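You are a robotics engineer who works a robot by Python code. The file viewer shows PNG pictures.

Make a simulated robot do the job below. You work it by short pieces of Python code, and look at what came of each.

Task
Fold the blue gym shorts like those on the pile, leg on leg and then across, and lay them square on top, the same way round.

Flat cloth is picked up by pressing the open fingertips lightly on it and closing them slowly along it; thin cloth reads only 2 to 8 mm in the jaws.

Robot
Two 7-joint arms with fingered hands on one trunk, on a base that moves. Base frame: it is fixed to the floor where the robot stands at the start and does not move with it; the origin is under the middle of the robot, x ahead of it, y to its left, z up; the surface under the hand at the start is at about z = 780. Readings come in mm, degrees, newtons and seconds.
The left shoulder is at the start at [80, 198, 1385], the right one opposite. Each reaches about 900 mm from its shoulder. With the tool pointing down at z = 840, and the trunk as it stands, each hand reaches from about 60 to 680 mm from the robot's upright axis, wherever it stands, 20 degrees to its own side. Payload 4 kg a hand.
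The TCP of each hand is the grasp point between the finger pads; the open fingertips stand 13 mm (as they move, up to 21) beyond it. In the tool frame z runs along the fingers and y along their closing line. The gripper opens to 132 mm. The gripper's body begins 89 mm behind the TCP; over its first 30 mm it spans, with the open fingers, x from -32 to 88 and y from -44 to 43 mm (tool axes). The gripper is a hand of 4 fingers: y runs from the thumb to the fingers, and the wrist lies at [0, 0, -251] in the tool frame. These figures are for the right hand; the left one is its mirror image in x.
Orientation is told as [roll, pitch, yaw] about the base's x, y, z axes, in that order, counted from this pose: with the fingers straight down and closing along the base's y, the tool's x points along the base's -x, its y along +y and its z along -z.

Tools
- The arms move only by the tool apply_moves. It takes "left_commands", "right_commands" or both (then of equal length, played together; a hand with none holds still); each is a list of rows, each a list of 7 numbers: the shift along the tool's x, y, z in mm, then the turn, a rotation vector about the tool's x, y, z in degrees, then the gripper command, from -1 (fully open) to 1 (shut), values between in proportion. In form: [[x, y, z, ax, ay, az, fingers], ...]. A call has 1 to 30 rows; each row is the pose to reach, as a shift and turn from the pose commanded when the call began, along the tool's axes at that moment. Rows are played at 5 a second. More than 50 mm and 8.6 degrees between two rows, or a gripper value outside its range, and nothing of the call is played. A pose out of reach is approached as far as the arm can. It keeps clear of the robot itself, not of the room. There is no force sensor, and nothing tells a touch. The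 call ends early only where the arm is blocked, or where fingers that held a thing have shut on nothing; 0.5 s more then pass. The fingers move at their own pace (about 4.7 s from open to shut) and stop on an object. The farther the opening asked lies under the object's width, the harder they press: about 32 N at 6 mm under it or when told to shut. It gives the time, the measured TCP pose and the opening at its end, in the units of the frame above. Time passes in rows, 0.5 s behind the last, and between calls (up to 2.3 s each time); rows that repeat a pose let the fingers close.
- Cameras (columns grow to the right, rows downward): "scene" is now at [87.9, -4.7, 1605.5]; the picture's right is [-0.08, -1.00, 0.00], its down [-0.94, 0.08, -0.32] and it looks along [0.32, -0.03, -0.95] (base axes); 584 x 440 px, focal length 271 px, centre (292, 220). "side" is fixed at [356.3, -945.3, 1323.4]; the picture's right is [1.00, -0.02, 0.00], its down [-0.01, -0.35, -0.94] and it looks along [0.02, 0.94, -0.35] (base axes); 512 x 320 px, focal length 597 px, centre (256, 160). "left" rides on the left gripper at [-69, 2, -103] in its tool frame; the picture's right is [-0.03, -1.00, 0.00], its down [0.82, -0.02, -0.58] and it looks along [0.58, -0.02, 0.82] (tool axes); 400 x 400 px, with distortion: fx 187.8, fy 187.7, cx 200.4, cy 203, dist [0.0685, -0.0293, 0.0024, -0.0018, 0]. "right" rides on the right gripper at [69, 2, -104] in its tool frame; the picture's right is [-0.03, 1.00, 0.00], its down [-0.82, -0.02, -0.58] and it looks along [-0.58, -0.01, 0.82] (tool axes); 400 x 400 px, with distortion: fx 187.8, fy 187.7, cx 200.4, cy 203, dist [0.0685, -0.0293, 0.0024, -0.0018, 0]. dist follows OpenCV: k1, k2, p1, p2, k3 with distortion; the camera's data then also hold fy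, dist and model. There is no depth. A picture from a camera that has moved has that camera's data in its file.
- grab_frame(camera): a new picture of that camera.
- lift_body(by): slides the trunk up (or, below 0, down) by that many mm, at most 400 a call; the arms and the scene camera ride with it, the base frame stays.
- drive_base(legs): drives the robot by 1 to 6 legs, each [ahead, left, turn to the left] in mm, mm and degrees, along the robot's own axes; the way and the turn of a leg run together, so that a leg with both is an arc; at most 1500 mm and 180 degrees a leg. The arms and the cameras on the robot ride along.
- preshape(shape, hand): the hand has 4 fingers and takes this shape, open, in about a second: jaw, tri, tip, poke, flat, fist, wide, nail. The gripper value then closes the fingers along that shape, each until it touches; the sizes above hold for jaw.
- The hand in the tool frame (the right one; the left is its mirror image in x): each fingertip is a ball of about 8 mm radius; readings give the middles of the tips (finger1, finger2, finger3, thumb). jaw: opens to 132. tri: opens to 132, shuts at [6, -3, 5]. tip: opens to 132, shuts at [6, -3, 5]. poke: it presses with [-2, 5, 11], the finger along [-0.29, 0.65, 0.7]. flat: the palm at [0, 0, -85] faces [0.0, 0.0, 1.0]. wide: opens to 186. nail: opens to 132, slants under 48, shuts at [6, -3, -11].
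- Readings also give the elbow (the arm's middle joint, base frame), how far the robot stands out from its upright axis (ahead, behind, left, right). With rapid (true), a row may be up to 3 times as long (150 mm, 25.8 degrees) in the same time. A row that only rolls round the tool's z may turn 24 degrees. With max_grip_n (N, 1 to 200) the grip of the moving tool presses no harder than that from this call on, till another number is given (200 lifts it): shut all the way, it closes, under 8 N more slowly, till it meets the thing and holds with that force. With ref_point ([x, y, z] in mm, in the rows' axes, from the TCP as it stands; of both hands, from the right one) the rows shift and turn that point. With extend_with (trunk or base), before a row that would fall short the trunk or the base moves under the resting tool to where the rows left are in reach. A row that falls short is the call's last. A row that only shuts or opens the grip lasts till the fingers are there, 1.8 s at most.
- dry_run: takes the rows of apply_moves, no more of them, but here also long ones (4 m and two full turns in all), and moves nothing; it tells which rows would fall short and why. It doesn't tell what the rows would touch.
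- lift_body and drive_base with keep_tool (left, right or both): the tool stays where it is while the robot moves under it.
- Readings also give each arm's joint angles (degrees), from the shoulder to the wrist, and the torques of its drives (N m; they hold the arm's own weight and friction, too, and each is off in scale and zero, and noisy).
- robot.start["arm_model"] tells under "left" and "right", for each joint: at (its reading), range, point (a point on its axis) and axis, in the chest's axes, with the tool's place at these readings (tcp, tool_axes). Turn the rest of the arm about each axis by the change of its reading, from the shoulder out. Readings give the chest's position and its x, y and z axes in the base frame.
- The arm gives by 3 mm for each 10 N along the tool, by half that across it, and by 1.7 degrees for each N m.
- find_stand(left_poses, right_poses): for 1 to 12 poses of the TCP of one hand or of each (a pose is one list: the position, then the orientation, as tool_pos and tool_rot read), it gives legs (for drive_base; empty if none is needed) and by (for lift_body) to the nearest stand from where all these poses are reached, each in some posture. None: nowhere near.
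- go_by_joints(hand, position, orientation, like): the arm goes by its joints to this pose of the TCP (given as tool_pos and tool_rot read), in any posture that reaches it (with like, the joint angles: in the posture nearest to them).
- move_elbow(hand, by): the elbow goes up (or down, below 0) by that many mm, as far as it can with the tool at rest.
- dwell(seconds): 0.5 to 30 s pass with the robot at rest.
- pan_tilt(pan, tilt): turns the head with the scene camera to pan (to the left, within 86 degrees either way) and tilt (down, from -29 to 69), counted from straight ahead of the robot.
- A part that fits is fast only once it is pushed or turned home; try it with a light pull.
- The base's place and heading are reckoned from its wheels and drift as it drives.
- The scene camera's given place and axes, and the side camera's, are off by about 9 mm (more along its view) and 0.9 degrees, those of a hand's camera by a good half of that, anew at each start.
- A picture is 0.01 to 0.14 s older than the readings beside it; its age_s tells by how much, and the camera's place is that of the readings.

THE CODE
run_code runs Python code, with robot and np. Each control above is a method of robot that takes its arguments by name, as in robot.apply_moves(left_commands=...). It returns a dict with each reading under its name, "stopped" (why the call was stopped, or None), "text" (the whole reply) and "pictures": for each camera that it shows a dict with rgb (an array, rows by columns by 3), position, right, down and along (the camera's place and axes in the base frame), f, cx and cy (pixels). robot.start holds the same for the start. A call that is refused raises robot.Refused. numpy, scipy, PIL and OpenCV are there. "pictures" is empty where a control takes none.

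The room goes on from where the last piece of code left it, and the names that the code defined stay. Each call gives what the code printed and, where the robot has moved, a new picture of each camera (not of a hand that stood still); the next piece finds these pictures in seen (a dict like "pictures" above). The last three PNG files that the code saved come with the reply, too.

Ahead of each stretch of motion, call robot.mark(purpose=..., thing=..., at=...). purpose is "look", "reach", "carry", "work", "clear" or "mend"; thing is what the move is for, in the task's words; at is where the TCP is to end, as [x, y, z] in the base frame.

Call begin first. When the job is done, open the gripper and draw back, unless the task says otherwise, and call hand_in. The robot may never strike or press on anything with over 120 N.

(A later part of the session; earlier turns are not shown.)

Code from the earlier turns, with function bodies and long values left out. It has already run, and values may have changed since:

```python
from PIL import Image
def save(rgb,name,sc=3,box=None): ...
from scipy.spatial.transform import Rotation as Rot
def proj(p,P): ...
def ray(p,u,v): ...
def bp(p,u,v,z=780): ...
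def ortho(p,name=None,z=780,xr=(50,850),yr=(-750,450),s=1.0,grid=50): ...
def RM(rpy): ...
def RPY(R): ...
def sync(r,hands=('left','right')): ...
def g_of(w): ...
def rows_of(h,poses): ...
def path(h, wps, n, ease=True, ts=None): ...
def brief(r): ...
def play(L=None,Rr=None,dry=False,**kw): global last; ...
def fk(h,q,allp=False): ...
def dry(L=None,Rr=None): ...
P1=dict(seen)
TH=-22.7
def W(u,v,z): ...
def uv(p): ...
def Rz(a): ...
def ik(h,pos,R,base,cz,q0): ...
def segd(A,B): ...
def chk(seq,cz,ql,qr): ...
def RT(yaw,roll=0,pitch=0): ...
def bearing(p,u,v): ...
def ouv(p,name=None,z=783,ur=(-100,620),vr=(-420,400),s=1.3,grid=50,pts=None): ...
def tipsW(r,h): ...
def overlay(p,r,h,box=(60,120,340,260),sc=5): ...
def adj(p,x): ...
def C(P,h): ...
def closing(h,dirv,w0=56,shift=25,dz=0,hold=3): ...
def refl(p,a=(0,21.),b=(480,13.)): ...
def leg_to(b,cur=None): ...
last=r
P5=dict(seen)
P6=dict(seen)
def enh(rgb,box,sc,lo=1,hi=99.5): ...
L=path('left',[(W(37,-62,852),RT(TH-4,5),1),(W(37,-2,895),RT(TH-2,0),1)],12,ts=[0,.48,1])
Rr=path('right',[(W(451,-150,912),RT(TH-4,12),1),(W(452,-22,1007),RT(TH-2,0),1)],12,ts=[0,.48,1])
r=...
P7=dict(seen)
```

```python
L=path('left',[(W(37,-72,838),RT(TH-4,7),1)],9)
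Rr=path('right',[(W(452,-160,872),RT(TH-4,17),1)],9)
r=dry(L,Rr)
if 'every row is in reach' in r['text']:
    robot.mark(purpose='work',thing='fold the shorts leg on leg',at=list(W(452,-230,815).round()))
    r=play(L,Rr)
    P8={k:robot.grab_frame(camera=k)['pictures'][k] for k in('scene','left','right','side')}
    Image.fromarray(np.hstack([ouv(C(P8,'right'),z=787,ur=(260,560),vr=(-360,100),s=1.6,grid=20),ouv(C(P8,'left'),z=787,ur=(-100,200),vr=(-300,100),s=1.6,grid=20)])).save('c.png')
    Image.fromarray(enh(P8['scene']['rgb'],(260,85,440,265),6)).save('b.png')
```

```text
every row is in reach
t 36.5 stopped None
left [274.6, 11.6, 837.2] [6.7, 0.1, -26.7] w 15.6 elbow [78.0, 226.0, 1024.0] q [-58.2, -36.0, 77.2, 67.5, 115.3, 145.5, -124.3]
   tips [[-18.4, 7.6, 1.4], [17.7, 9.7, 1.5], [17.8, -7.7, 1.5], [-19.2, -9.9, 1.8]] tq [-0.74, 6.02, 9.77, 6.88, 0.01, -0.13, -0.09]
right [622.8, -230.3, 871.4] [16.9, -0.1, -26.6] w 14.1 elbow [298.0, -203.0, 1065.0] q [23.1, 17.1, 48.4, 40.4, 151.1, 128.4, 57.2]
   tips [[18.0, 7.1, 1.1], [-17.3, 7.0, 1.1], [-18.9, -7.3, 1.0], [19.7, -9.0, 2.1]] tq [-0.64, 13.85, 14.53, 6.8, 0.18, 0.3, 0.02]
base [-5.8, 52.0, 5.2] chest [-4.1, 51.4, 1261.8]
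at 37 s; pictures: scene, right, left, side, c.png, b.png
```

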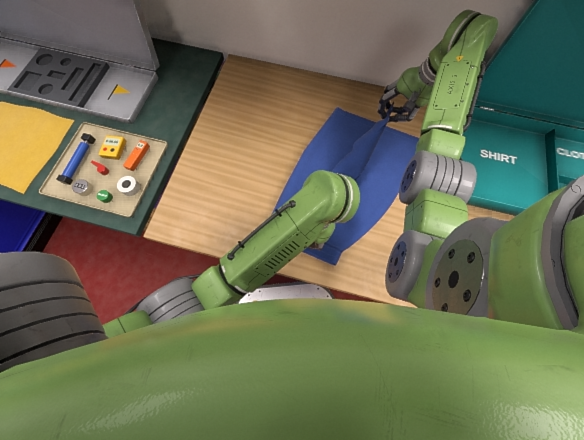

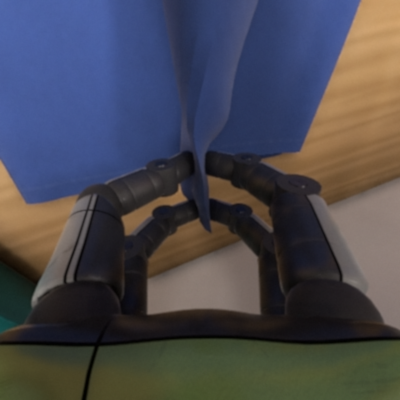

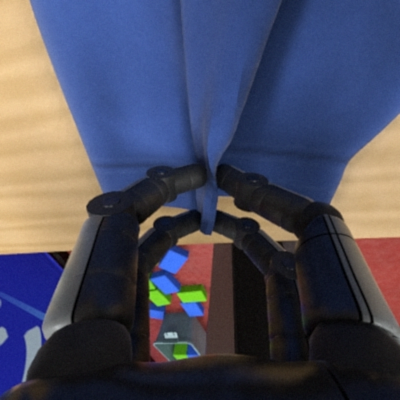

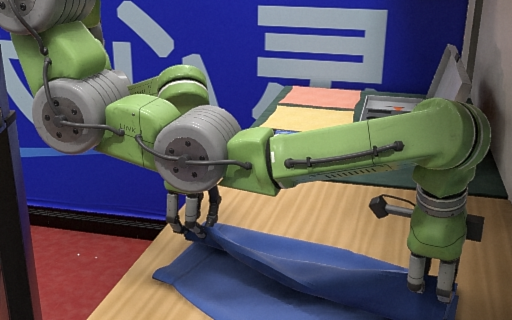

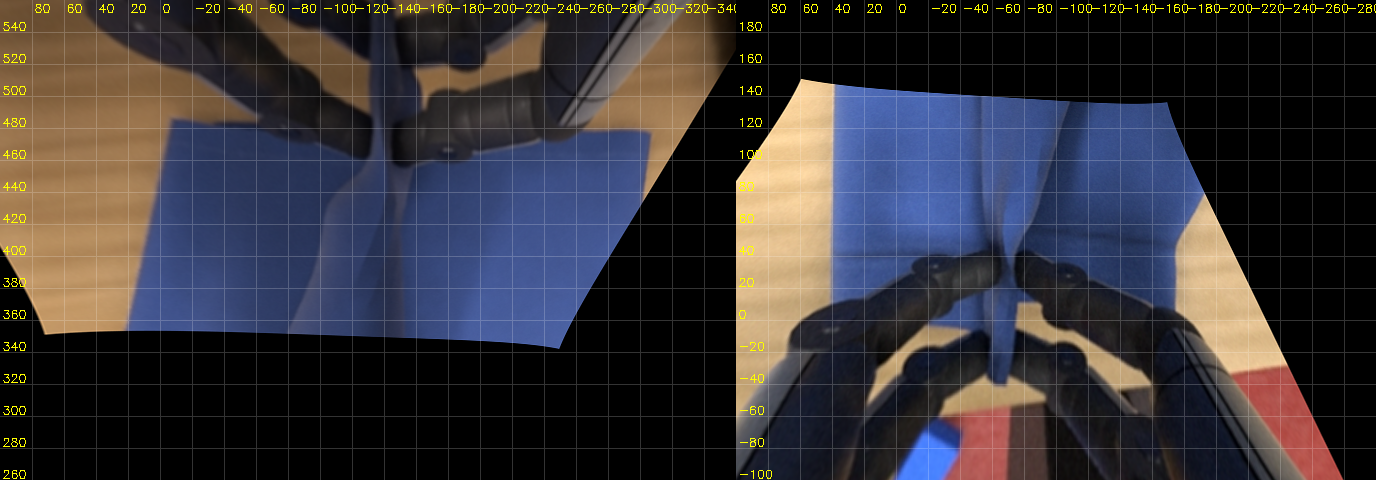

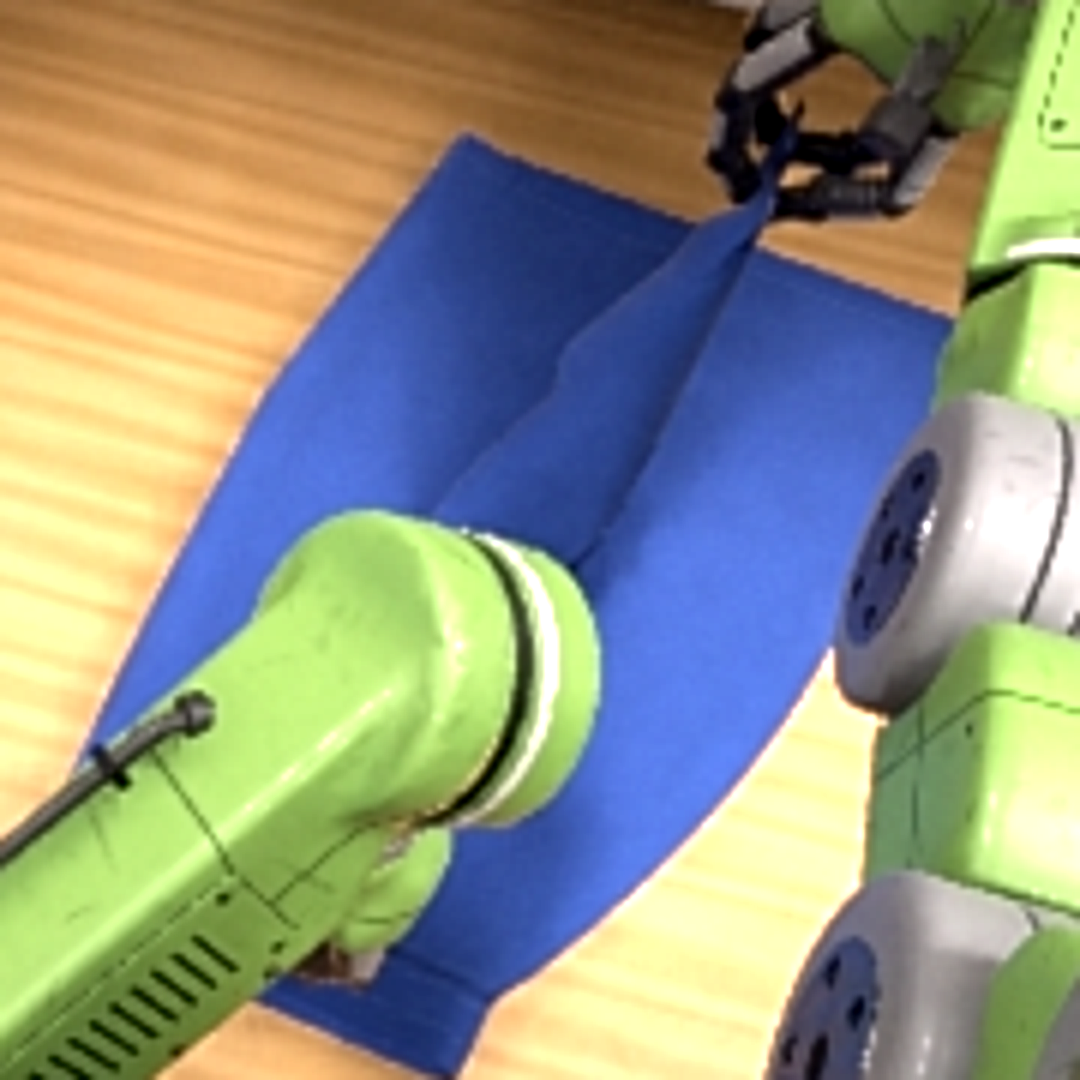

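```python
for h,px,xx in(('left',(209,234),29),('right',(208,232),-28)):
    p=C(P8,h);R=RM(last[h+'_tool_rot']);o=R.T@(p['position']-last[h+'_tool_pos']);d=R.T@ray(p,*px);print(h,o+d*(xx-o[0])/d[0])
L=path('left',[(W(38,-98,814),RT(TH-5,9),1),(W(38,-113,808),RT(TH-6,10),1)],9,ts=[0,.68,1])
Rr=path('right',[(W(452,-212,822),RT(TH-5,23),1),(W(452,-243,814),RT(TH-6,25),1)],9,ts=[0,.68,1])
r=dry(L,Rr)
def grab(): return {k:robot.grab_frame(camera=k)['pictures'][k] for k in('scene','left','right','side')}
if 'every row is in reach' in r['text']:
    r=play(L,Rr)
    P9=grab()
    Image.fromarray(np.hstack([ouv(C(P9,'right'),z=787,ur=(260,560),vr=(-360,100),s=1.6,grid=20),ouv(C(P9,'left'),z=787,ur=(-100,200),vr=(-300,100),s=1.6,grid=20)])).save('c.png')
    Image.fromarray(enh(P9['scene']['rgb'],(260,85,440,265),6)).save('b.png')
    ouv(P9['scene'],'a.png',ur=(-80,620),vr=(-380,200),s=1.4)
```

```text
left [29.         -2.41467941  0.09160384]
right [-28.           4.01641086 -11.36865427]
every row is in reach
t 38.9 stopped None
left [259.9, -27.0, 807.5] [9.8, -0.1, -28.7] w 15.6 elbow [86.0, 201.0, 1012.0] q [-65.7, -26.7, 69.1, 62.6, 115.9, 141.6, -116.3]
   tips [[-18.4, 7.6, 1.4], [17.7, 9.7, 1.5], [17.8, -7.7, 1.5], [-19.2, -9.9, 1.8]] tq [-0.69, 6.31, 9.96, 6.87, -0.12, -0.06, -0.13]
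right [591.0, -306.4, 813.5] [25.0, 0.0, -28.6] w 14.1 elbow [273.0, -243.0, 1041.0] q [35.8, 17.3, 39.8, 40.2, 164.2, 120.0, 50.5]
   tips [[18.0, 7.1, 1.1], [-18.3, 6.8, 1.6], [-18.9, -7.3, 1.0], [19.7, -9.0, 2.1]] tq [-0.3, 13.17, 14.24, 7.35, 0.24, 0.3, 0.01]
base [-5.8, 52.0, 5.2] chest [-4.3, 50.8, 1261.8]
at 39 s; pictures: scene, right, left, side, c.png, b.png, a.png
```

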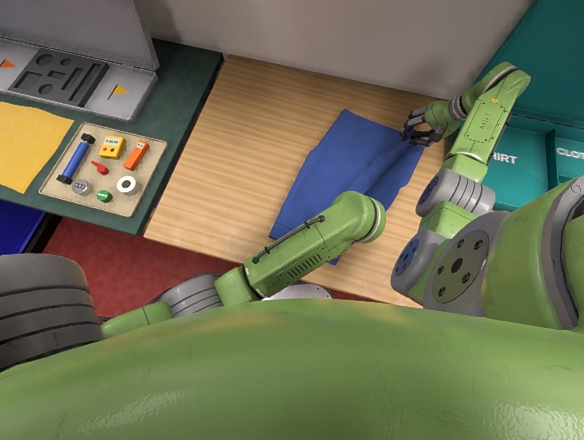

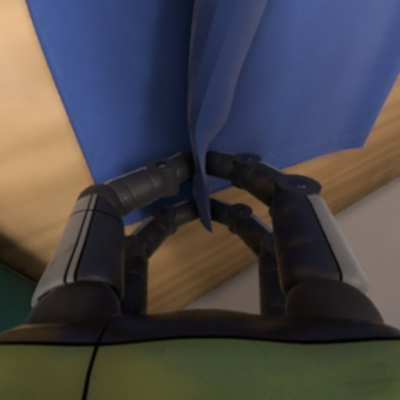

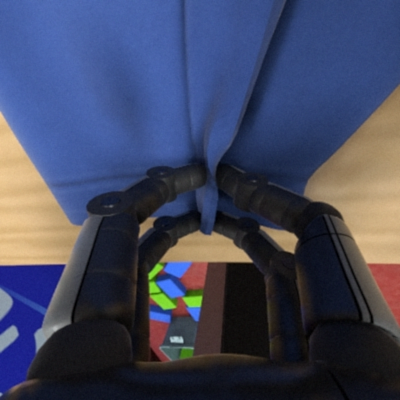

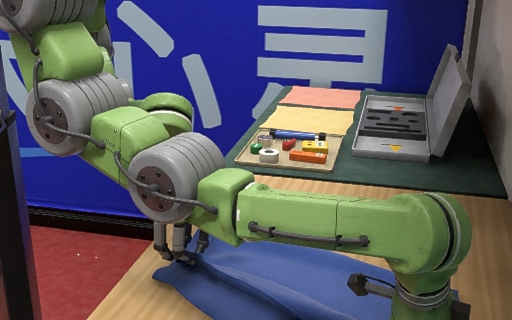

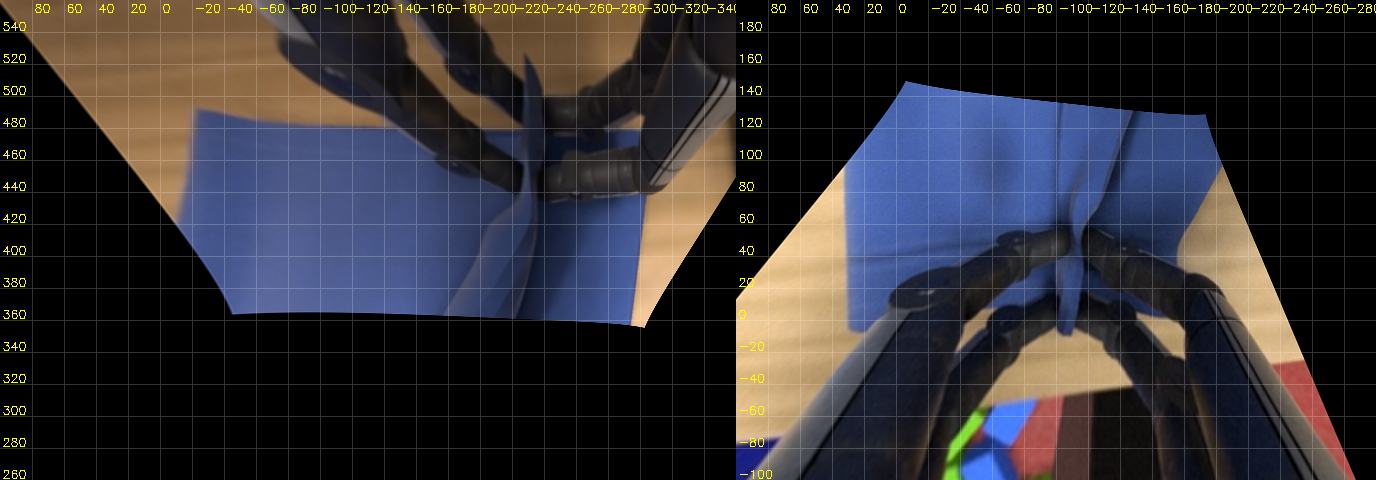

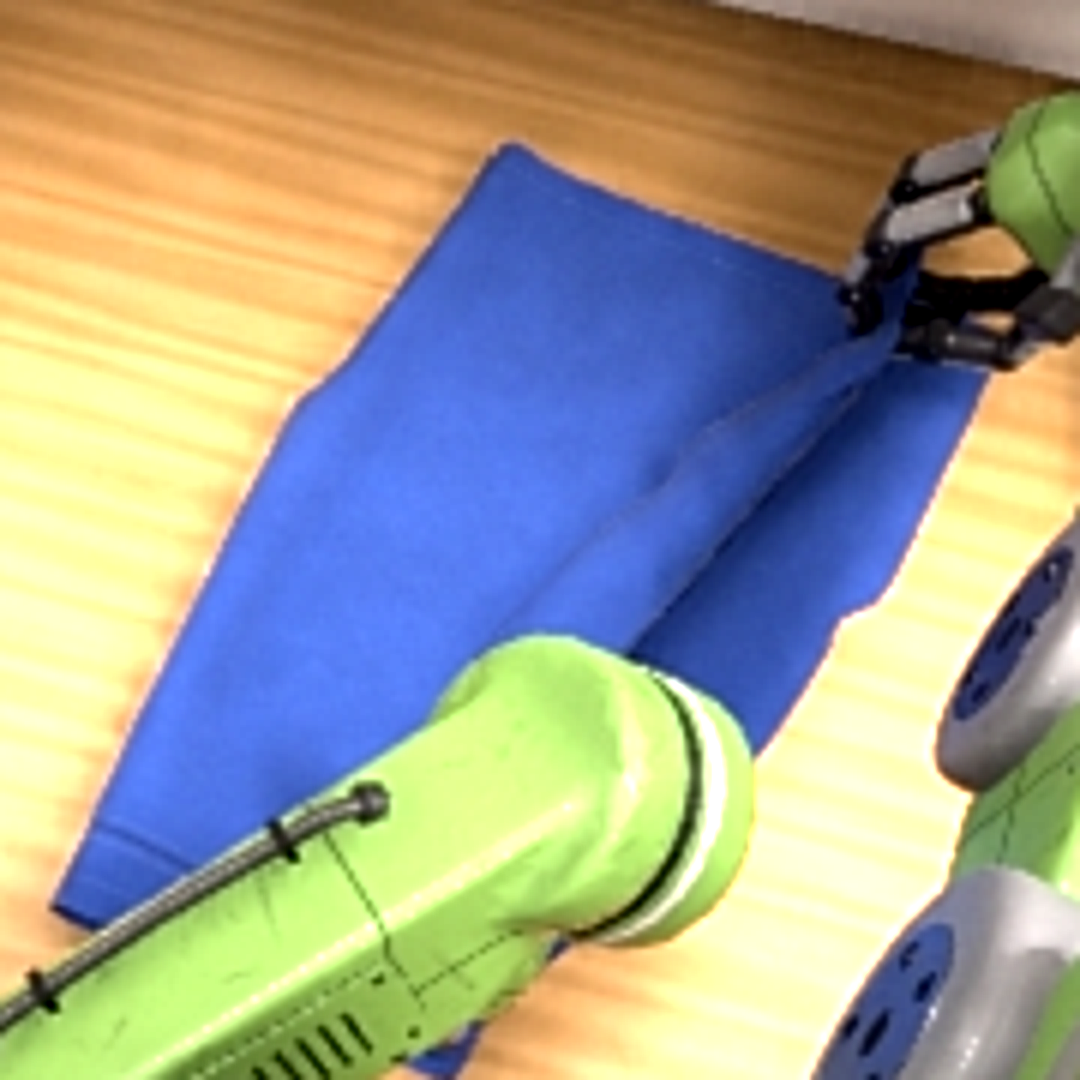

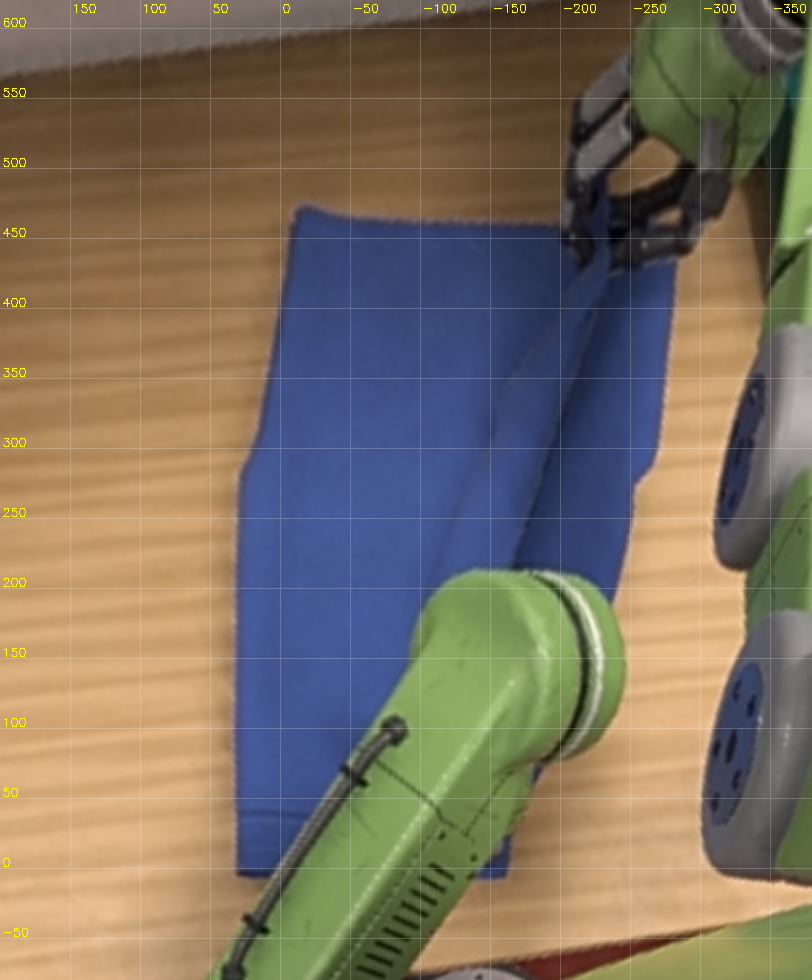

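```python
def seqpath(h,wps,counts):
    ts=np.r_[0,np.cumsum(counts)]/sum(counts)
    return path(h,wps,sum(counts),ease=False,ts=ts)
g36=g_of(36)
L=seqpath('left',[(W(38,-131,808),RT(TH-6,3),g36),(W(37,-168,812),RT(TH-6,-4),g36),(W(37,-180,840),RT(TH-4,-6),g36),(W(40,-150,900),RT(TH,0),g36)],[7,4,3,4])
Rr=seqpath('right',[(W(452,-261,812),RT(TH-6,12),g36),(W(451,-296,817),RT(TH-6,4),g36),(W(450,-308,848),RT(TH-4,0),g36),(W(430,-300,920),RT(TH,0),g36)],[7,4,3,4])
r=dry(L,Rr)
if 'every row is in reach' in r['text']:
    robot.mark(purpose='clear',thing='let go of the shorts and brush the edge flat',at=list(W(430,-300,920).round()))
    r=play(L,Rr)
```

```text
every row is in reach
t 43.1 stopped None
left [247.2, -61.9, 900.5] [0.0, 0.1, -22.7] w 36.3 elbow [95.0, 188.0, 1053.0] q [-64.3, -28.7, 85.6, 58.7, 113.6, 155.3, -120.2]
   tips [[-18.3, 26.2, 4.7], [18.0, 25.9, 5.7], [18.1, -26.0, 5.0], [-17.8, -25.5, 5.2]] tq [-0.88, 7.42, 10.23, 6.23, -0.11, -0.02, -0.11]
right [549.0, -350.8, 919.2] [-0.1, -0.1, -22.6] w 35.2 elbow [277.0, -223.0, 1097.0] q [30.4, 11.1, 66.7, 33.0, 123.4, 143.4, 31.0]
   tips [[17.5, 25.6, 4.7], [-18.2, 25.5, 5.5], [-18.3, -25.9, 6.4], [18.9, -26.0, 4.8]] tq [-0.14, 12.95, 13.79, 6.52, -0.05, 0.11, -0.02]
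base [-5.8, 52.0, 5.2] chest [-4.5, 50.9, 1261.8]
at 43 s; pictures: scene, right, left, side
```

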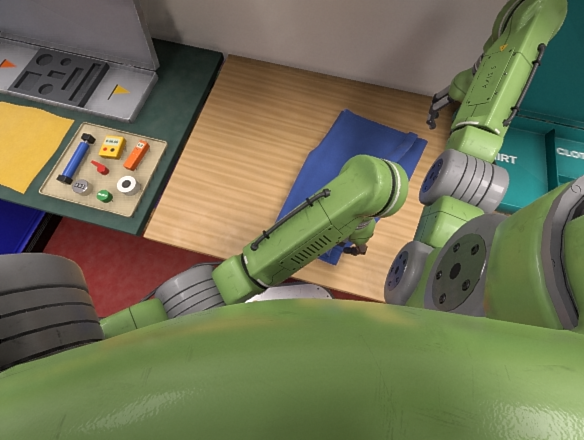

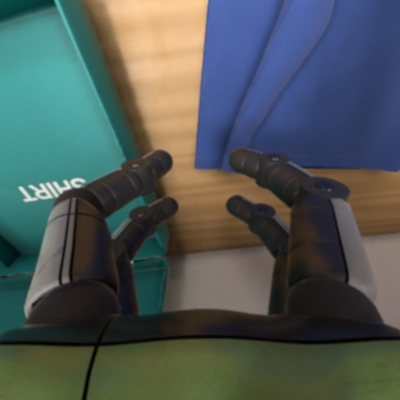

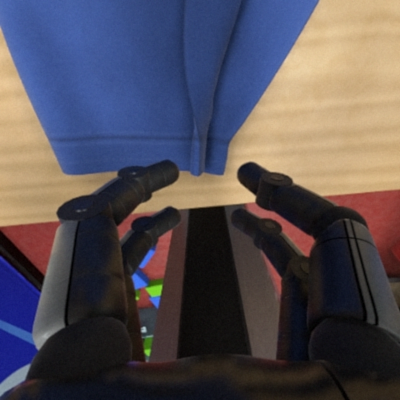

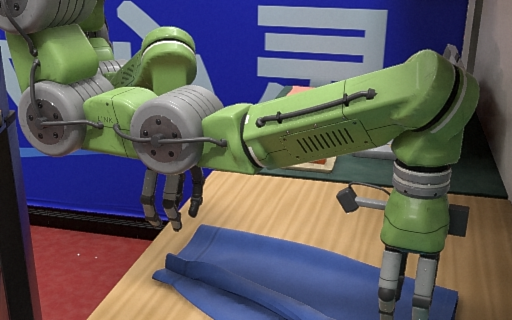

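```python
P10=dict(seen)
Image.fromarray(np.hstack([ouv(C(P10,'right'),z=790,ur=(280,540),vr=(-380,-80),s=2.2,grid=20),ouv(C(P10,'left'),z=790,ur=(-70,190),vr=(-280,60),s=2.2,grid=20)])).save('a.png')
save(P10['side']['rgb'],'b.png',5,(135,205,400,320))
Image.fromarray(np.hstack([enh(P10['right']['rgb'],(170,0,370,190),3.5),enh(P10['left']['rgb'],(120,0,320,190),3.5)])).save('c.png')
```

```text
at 43 s; pictures: a.png, b.png, c.png
```

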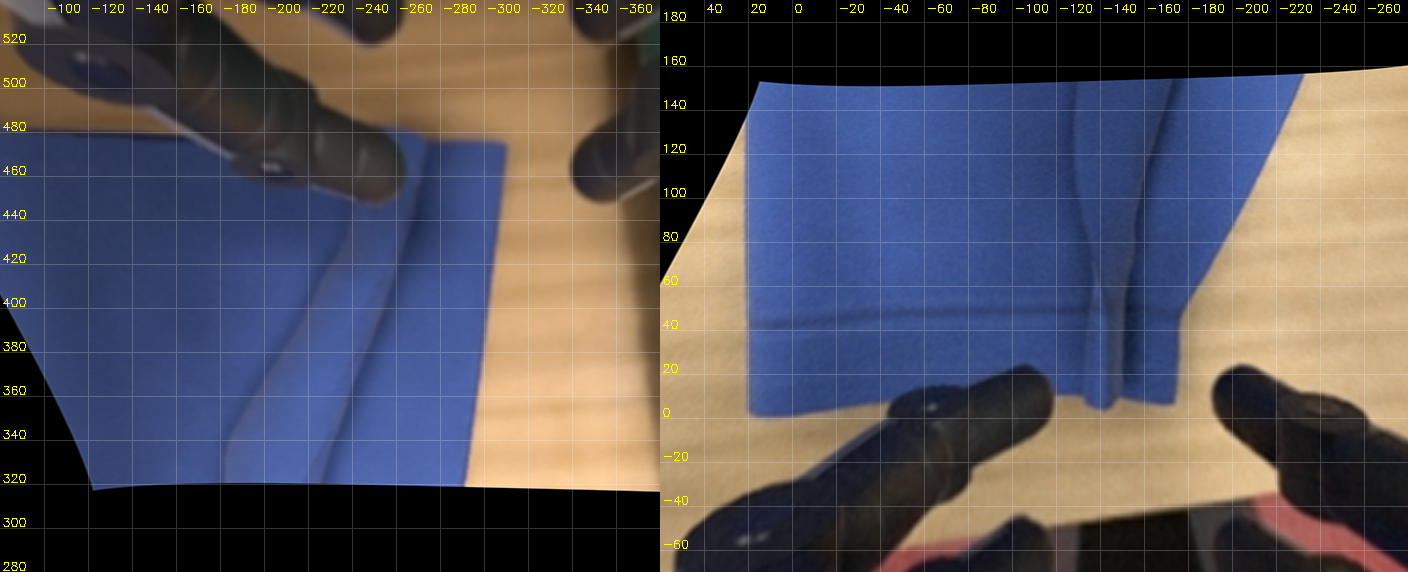

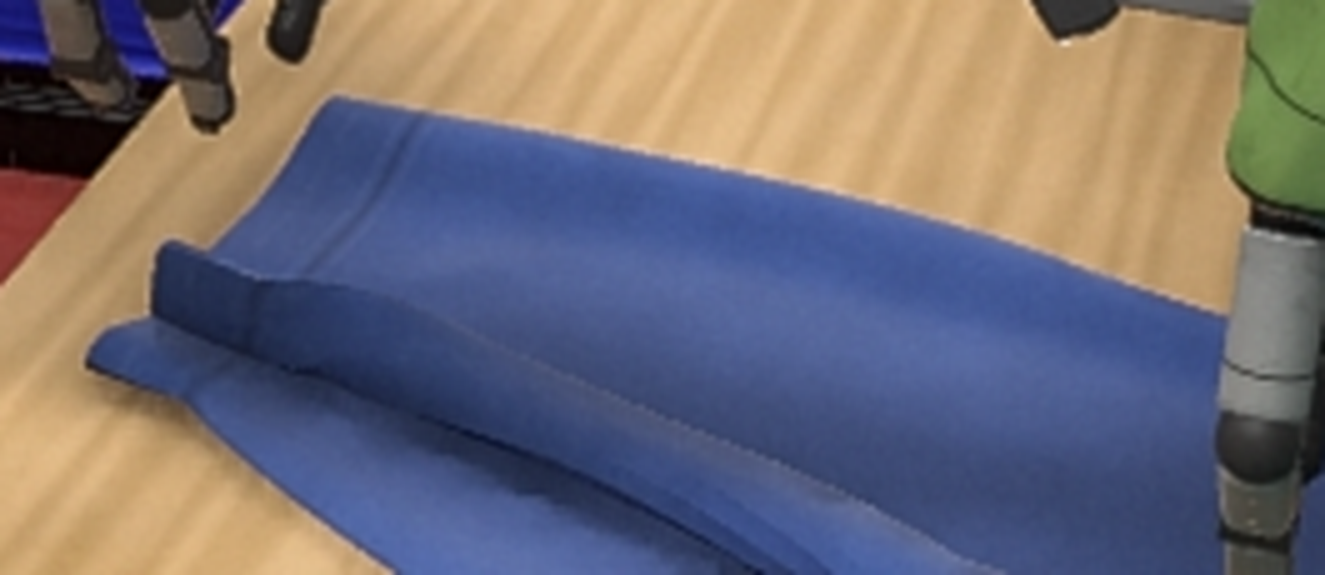

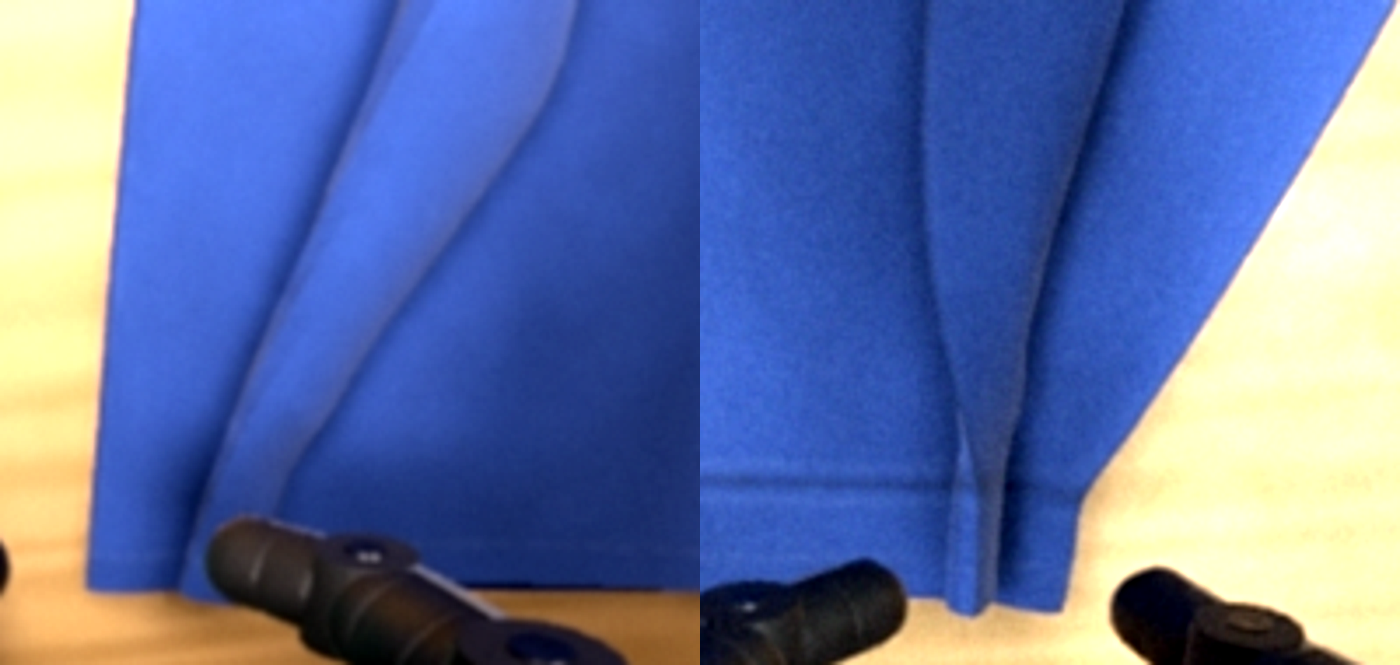

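```python
A2=TH-2
def RC(tilt=0,yaw=A2):
    # closing along the shorts' length, fingers leaning forward by tilt
    return Rz(yaw)@Rot.from_euler('y',-tilt,degrees=True).as_matrix()@RM([0,0,90])
print(RC(20)[:,2],RC(0)[:,0],RC(0)[:,1])
for ub,cz in[(-230,1340),(-230,1385),(-270,1340),(-200,1360)]:
    b=(*W(ub,-72,0)[:2].round(),A2);print('---',ub,cz)
    seq=[(b,(W(35,-3,795),RC()),(W(30,-150,795),RC())),(b,(W(100,-5,1040),RC(0)),(W(95,-152,1040),RC(0))),(b,(W(100,-5,1040),RC(15)),(W(95,-152,1040),RC(15))),(b,(W(331,-13,815),RC(-15)),(W(326,-160,815),RC(-15))),(b,(W(385,-13,825),RC(0)),(W(380,-160,825),RC(0)))]
    chk(seq,cz,[-40,-40,75,75,125,140,-60],[-40,-40,75,75,125,140,-60])
```

```text
[ 0.3107281  -0.14291896 -0.93969262] [-0.41786707 -0.90850818  0.        ] [-0.90850818  0.41786707  0.        ]
--- -230 1340
(np.float64(27.0), np.float64(114.0), -24.7) L [-33. -50.  52.  91. 143. 114.  -5.] 0.0 elb [ 134.  335. 1066.] | R [-35. -49.  52.  90. 142. 114.  -3.] 0.0 elb [ -65. -113. 1064.] gap 147
(np.float64(27.0), np.float64(114.0), -24.7) L [-26. -61.  95.  90. 106. 164. -49.] 22.5 elb [ 166.  279. 1140.] | R [-27. -60.  95.  88. 106. 164. -47.] 22.8 elb [  -3.  -99. 1139.] gap 147
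(np.float64(27.0), np.float64(114.0), -24.7) L [-33. -59.  84. 104. 103. 158. -40.] 0.0 elb [ 160.  295. 1118.] | R [-35. -59.  85. 102. 102. 158. -39.] 0.0 elb [ -19. -105. 1119.] gap 147
(np.float64(27.0), np.float64(114.0), -24.7) L [-12.  39.  12.  32. 142. 120. -29.] 0.0 elb [ 388.  105. 1132.] | R [-13.  40.  11.  31. 143. 119. -27.] 0.0 elb [ 274. -150. 1136.] gap 147
(np.float64(27.0), np.float64(114.0), -24.7) L [-12.  33.  14.  42. 145. 109. -23.] 0.0 elb [ 374.  115. 1114.] | R [-14.  35.  13.  41. 145. 108. -21.] 0.0 elb [ 257. -145. 1117.] gap 147
--- -230 1385
(np.float64(27.0), np.float64(114.0), -24.7) L [-33. -47.  49.  84. 148. 104.   1.] 0.0 elb [ 137.  331. 1105.] | R [-35. -46.  49.  84. 147. 104.   2.] 0.0 elb [ -60. -113. 1103.] gap 147
(np.float64(27.0), np.float64(114.0), -24.7) L [-26. -58.  95.  80. 109. 161. -46.] 0.0 elb [ 173.  270. 1184.] | R [-27. -57.  95.  79. 109. 161. -44.] 0.0 elb [   9.  -99. 1183.] gap 147
(np.float64(27.0), np.float64(114.0), -24.7) L [-33. -57.  74. 106. 114. 144. -28.] 0.0 elb [ 152.  307. 1143.] | R [-35. -56.  75. 105. 114. 144. -26.] 0.0 elb [ -32. -108. 1144.] gap 147
(np.float64(27.0), np.float64(114.0), -24.7) L [-12.  55.  -7.  21. 152. 101. -20.] 0.1 elb [ 409.   89. 1202.] | R [-13.  59. -12.  19. 154.  97. -17.] 1.1 elb [ 303. -156. 1212.] gap 147
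(np.float64(27.0), np.float64(114.0), -24.7) L [-12.  41.   0.  40. 150.  98. -17.] 0.0 elb [ 381.  110. 1158.] | R [-14.  44.  -4.  40. 151.  97. -16.] 0.0 elb [ 266. -147. 1161.] gap 147
--- -270 1340
(np.float64(-10.0), np.float64(130.0), -24.7) L [-28. -44.  53.  85. 142. 116. -11.] 0.0 elb [ 111.  320. 1060.] | R [-30. -43.  53.  84. 141. 116.  -9.] 0.0 elb [ -69.  -87. 1058.] gap 147
(np.float64(-10.0), np.float64(130.0), -24.7) L [-22. -50.  95.  79. 106. 164. -52.] 23.0 elb [ 154.  266. 1139.] | R [-24. -49.  95.  77. 106. 164. -50.] 22.7 elb [  -0.  -83. 1139.] gap 147
(np.float64(-10.0), np.float64(130.0), -24.7) L [-28. -51.  85.  95. 104. 157. -44.] 0.0 elb [ 141.  281. 1116.] | R [-30. -50.  86.  93. 104. 157. -42.] 0.0 elb [ -20.  -82. 1117.] gap 147
(np.float64(-10.0), np.float64(130.0), -24.7) L [-11.  64. -12.  19. 151. 101. -21.] 8.2 elb [ 392.   96. 1194.] | R [-13.  64. -12.  19. 152. 101. -19.] 9.9 elb [ 279. -147. 1194.] gap 147
(np.float64(-10.0), np.float64(130.0), -24.7) L [-11.  57.  -8.  31. 151.  96. -17.] 0.0 elb [ 380.  105. 1166.] | R [-13.  61. -10.  26. 153.  92. -14.] 0.0 elb [ 273. -144. 1181.] gap 147
--- -200 1360
(np.float64(55.0), np.float64(103.0), -24.7) L [-38. -53.  50.  92. 146. 108.   4.] 0.0 elb [ 160.  347. 1090.] | R [-40. -52.  50.  92. 145. 108.   5.] 0.0 elb [ -57. -137. 1088.] gap 147
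(np.float64(55.0), np.float64(103.0), -24.7) L [-29. -66.  95.  91. 106. 164. -45.] 9.9 elb [ 185.  282. 1162.] | R [-30. -66.  95.  91. 106. 164. -44.] 9.9 elb [   5. -113. 1162.] gap 147
(np.float64(55.0), np.float64(103.0), -24.7) L [-38. -62.  76. 112. 105. 154. -32.] 0.0 elb [ 177.  312. 1127.] | R [-40. -61.  77. 111. 105. 154. -31.] 0.0 elb [ -19. -127. 1128.] gap 147
(np.float64(55.0), np.float64(103.0), -24.7) L [-13.  29.  17.  39. 141. 123. -29.] 0.0 elb [ 389.  110. 1123.] | R [-14.  30.  16.  38. 141. 122. -28.] 0.0 elb [ 271. -153. 1125.] gap 147
(np.float64(55.0), np.float64(103.0), -24.7) L [-13.  25.  18.  48. 144. 110. -22.] 0.0 elb [ 376.  119. 1109.] | R [-14.  26.  17.  47. 145. 110. -21.] 0.0 elb [ 256. -148. 1111.] gap 147
at 43 s; pictures: none, as the robot has not moved
```

```python
robot.mark(purpose='reach',thing='turned-back edge and waistband of the shorts',at=list(W(245,-130,800).round()))
r=robot.lift_body(by=90);last=r
lg=leg_to((40,105,A2));print(lg)
r=robot.drive_base(legs=[lg]);last=r;brief(r);sync(r)
P11=grab()
ouv(P11['scene'],'a.png',z=786,ur=(-80,620),vr=(-420,200),s=1.4)
save(P11['side']['rgb'],'b.png',4,(135,200,490,320))
```

```text
[36.576572205693694, 60.676846234697834, -29.9]
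t 46.7 stopped None
left [200.6, -121.2, 989.7] [0.1, 0.1, -52.6] w 36.3 elbow [194.0, 173.0, 1145.0] q [-64.4, -29.5, 87.7, 56.8, 114.9, 153.8, -118.9]
   tips [[-18.3, 26.2, 4.7], [18.0, 25.9, 5.7], [18.1, -26.0, 5.0], [-17.8, -25.5, 5.2]] tq [-0.22, 6.96, 10.76, 6.71, 0.05, -0.17, -0.15]
right [318.4, -521.7, 1009.0] [0.0, -0.1, -52.5] w 35.2 elbow [146.0, -275.0, 1185.0] q [30.5, 11.1, 67.0, 33.1, 122.8, 144.2, 30.4]
   tips [[17.5, 25.6, 4.7], [-18.2, 25.5, 5.5], [-18.3, -25.9, 6.4], [17.8, -26.3, 5.4]] tq [-0.98, 12.69, 14.3, 6.39, -0.12, 0.17, 0.01]
base [41.5, 106.9, -24.3] chest [38.5, 101.7, 1349.4]
at 47 s; pictures: scene, right, left, side, a.png, b.png
```

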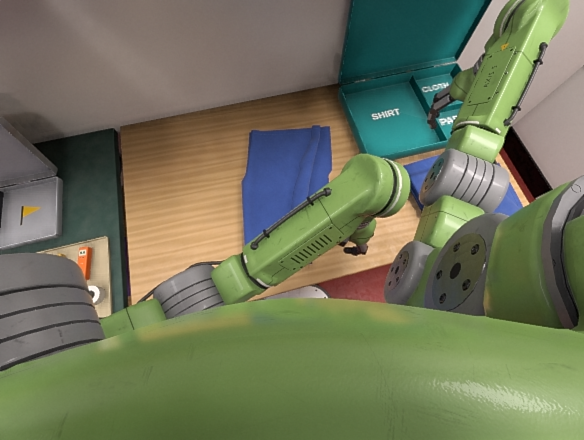

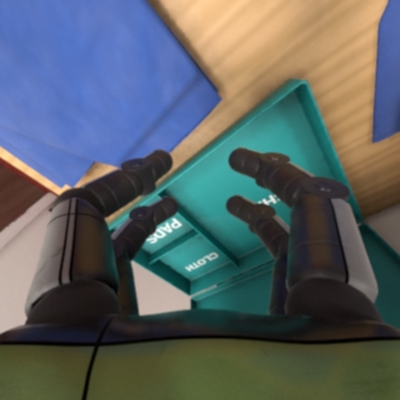

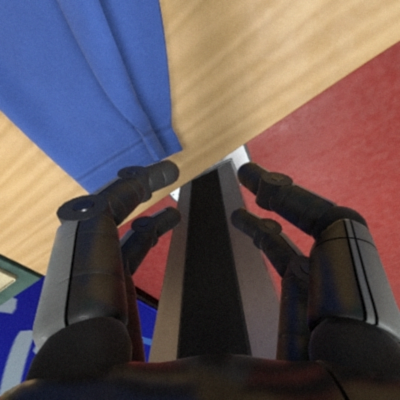

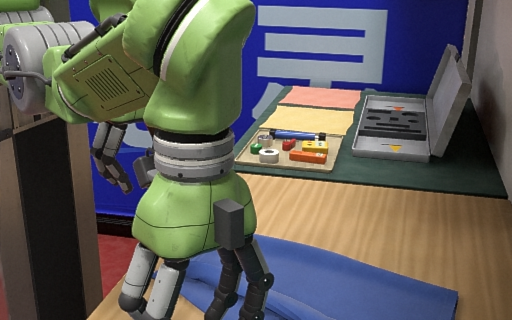

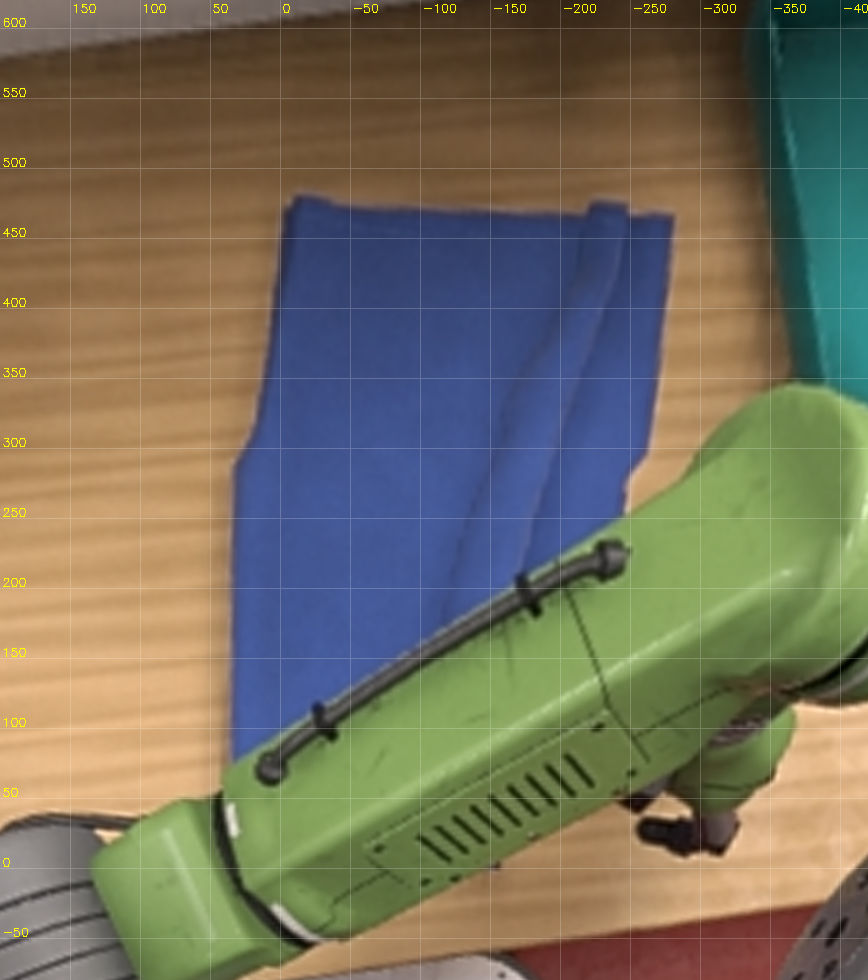

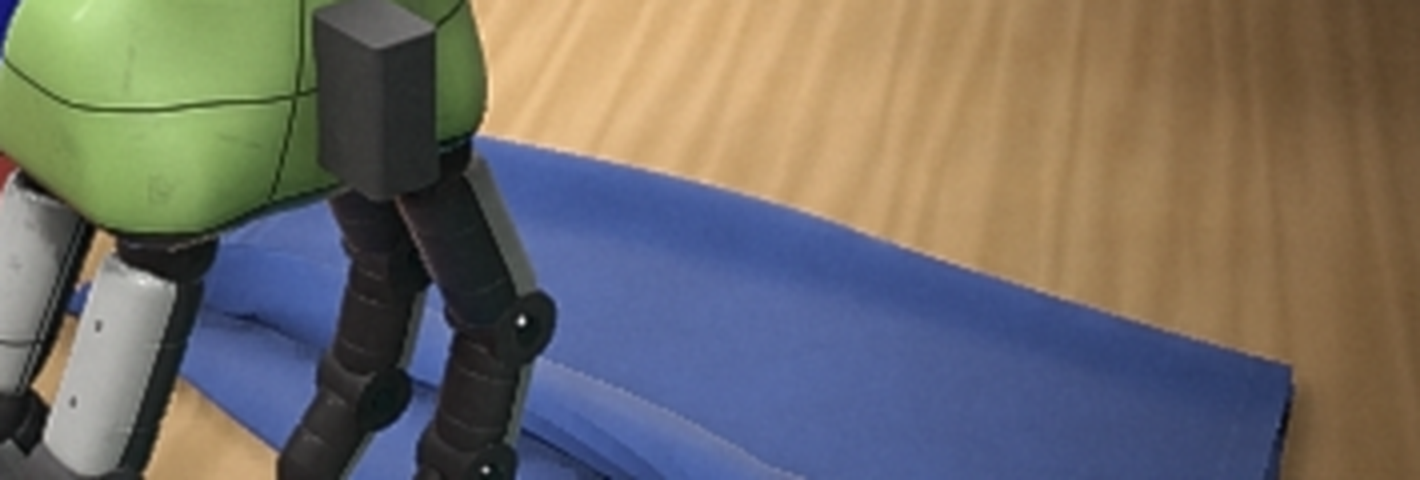

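```python
ims=[]
for P in(P1,P11):
    ims.append(ortho(C(P,'right'),None,z=812,xr=(-20,420),yr=(-820,-360),s=1.5))
Image.fromarray(np.hstack(ims)).save('a.png')
save(P11['right']['rgb'],'b.png',4,(0,0,330,220))
ouv(C(P11,'left'),'c.png',z=790,ur=(-100,320),vr=(-330,100),s=2,grid=20)
```

```text
at 47 s; pictures: a.png, b.png, c.png
```

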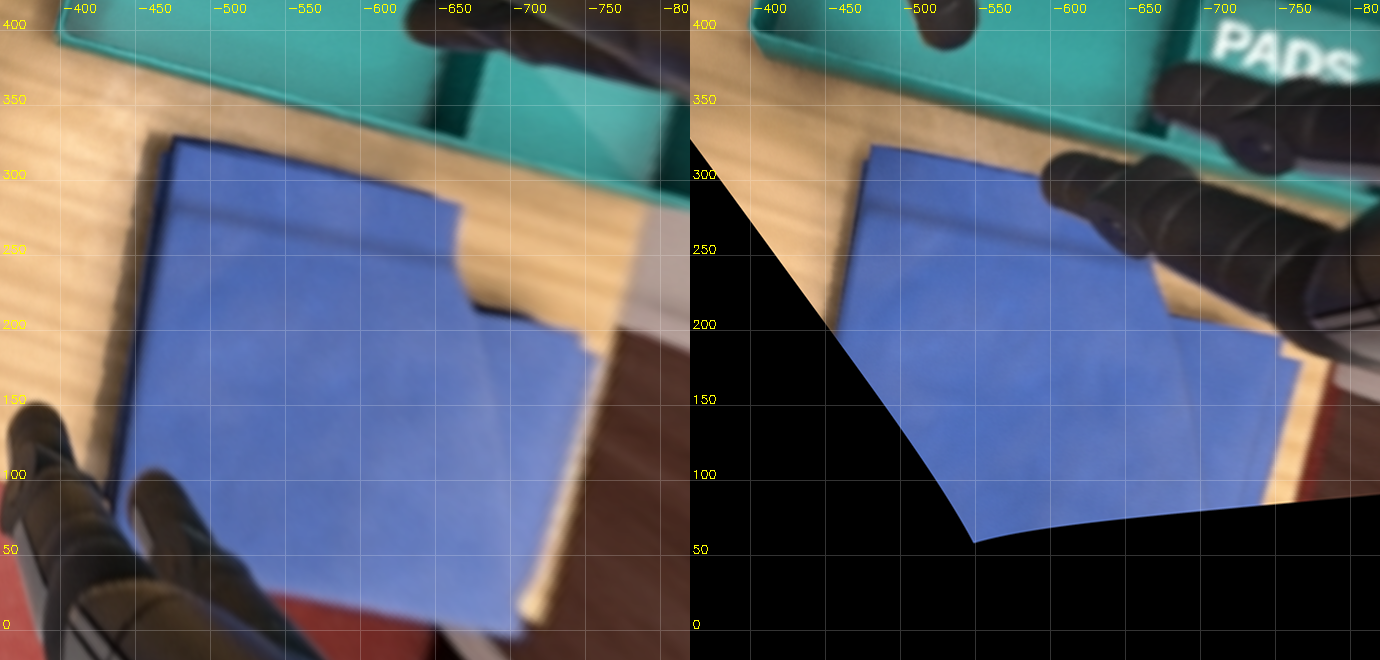

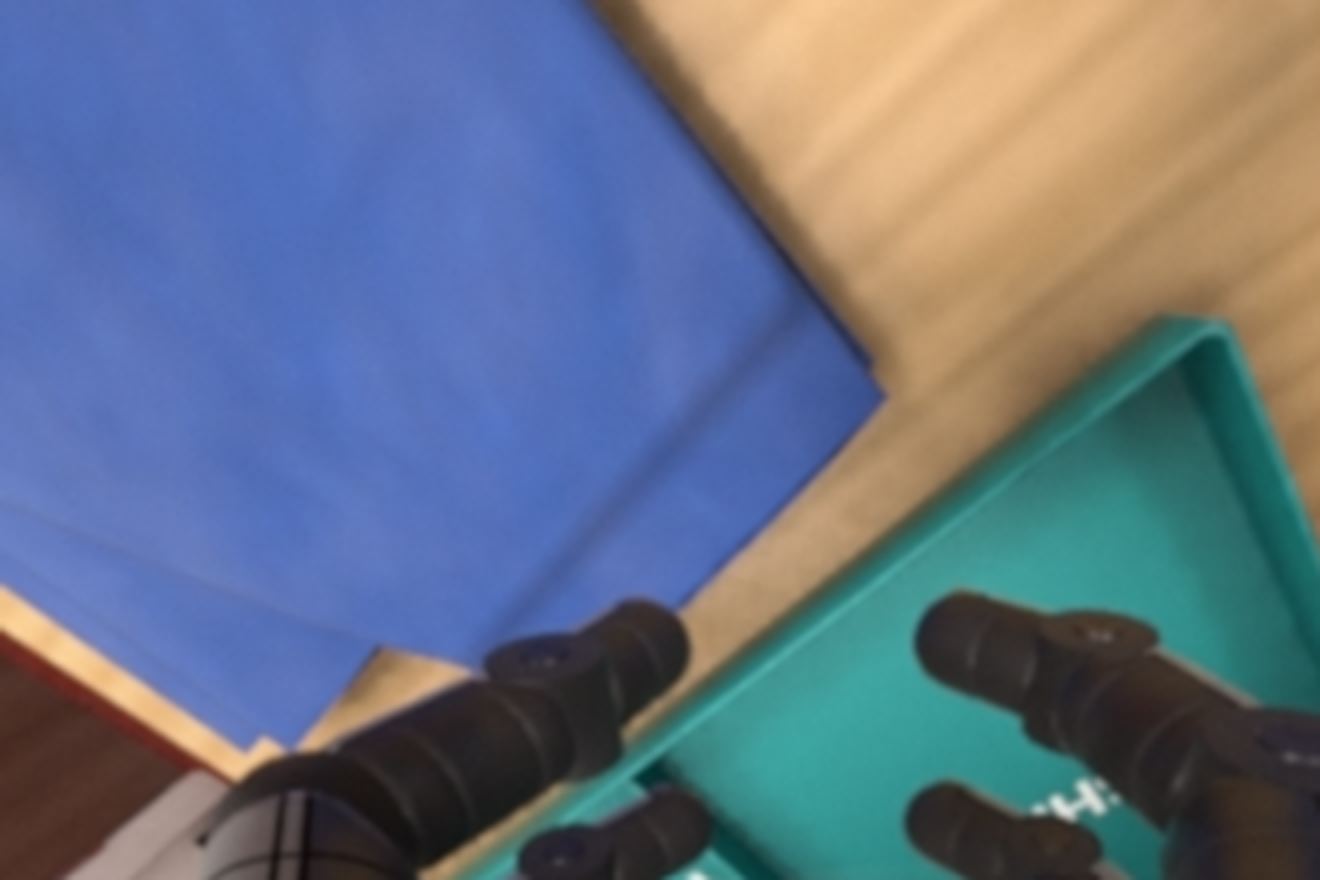

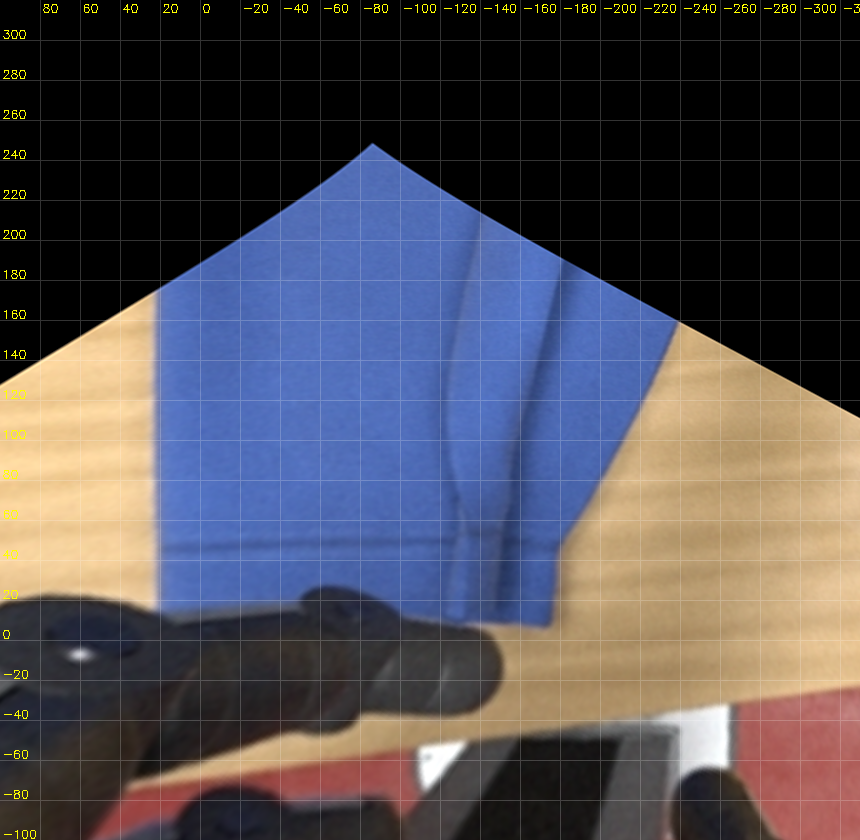

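```python
g50=g_of(50)
Rk=RC(0,TH-18)
L=path('left',[(W(50,-60,975),RC(0,A2-50),g_of(44)),(W(40,5,900),RC(0),g50)],25,ts=[0,.55,1])
Rr=path('right',[(W(300,-300,970),RC(0,TH-68),g_of(80)),(W(258,-112,860),Rk,-1),(W(258,-112,806),Rk,-1)],25,ts=[0,.45,.82,1])
r=dry(L,Rr)
if 'every row is in reach' in r['text']:
    robot.mark(purpose='mend',thing='turned-back side edge of the shorts',at=list(W(258,-112,806).round()))
    r=play(L,Rr)
```

```text
every row is in reach
t 52.8 stopped None
left [306.8, 81.9, 899.6] [0.2, 0.2, 65.2] w 49.3 elbow [143.0, 326.0, 1061.0] q [-31.7, -45.1, 43.0, 116.0, 117.6, 150.9, -31.2]
   tips [[-18.3, 31.8, 4.5], [17.6, 32.1, 5.8], [17.7, -33.3, 5.3], [-16.9, -33.0, 4.7]] tq [-0.83, -0.34, 6.29, 6.25, -0.15, -0.04, -0.13]
right [462.5, -109.3, 806.0] [-0.2, 0.2, 49.3] w 130.9 elbow [156.0, -107.9, 1093.0] q [-24.4, -7.0, 53.8, 43.3, 144.5, 109.5, 5.4]
   tips [[18.1, 73.8, 5.0], [-18.6, 73.5, 5.3], [-17.3, -74.0, 4.8], [19.2, -74.2, 5.3]] tq [-0.46, 8.96, 13.11, 6.9, -0.08, 0.09, -0.02]
base [41.6, 107.0, -24.3] chest [39.6, 104.8, 1348.6]
at 53 s; pictures: scene, right, left, side
```

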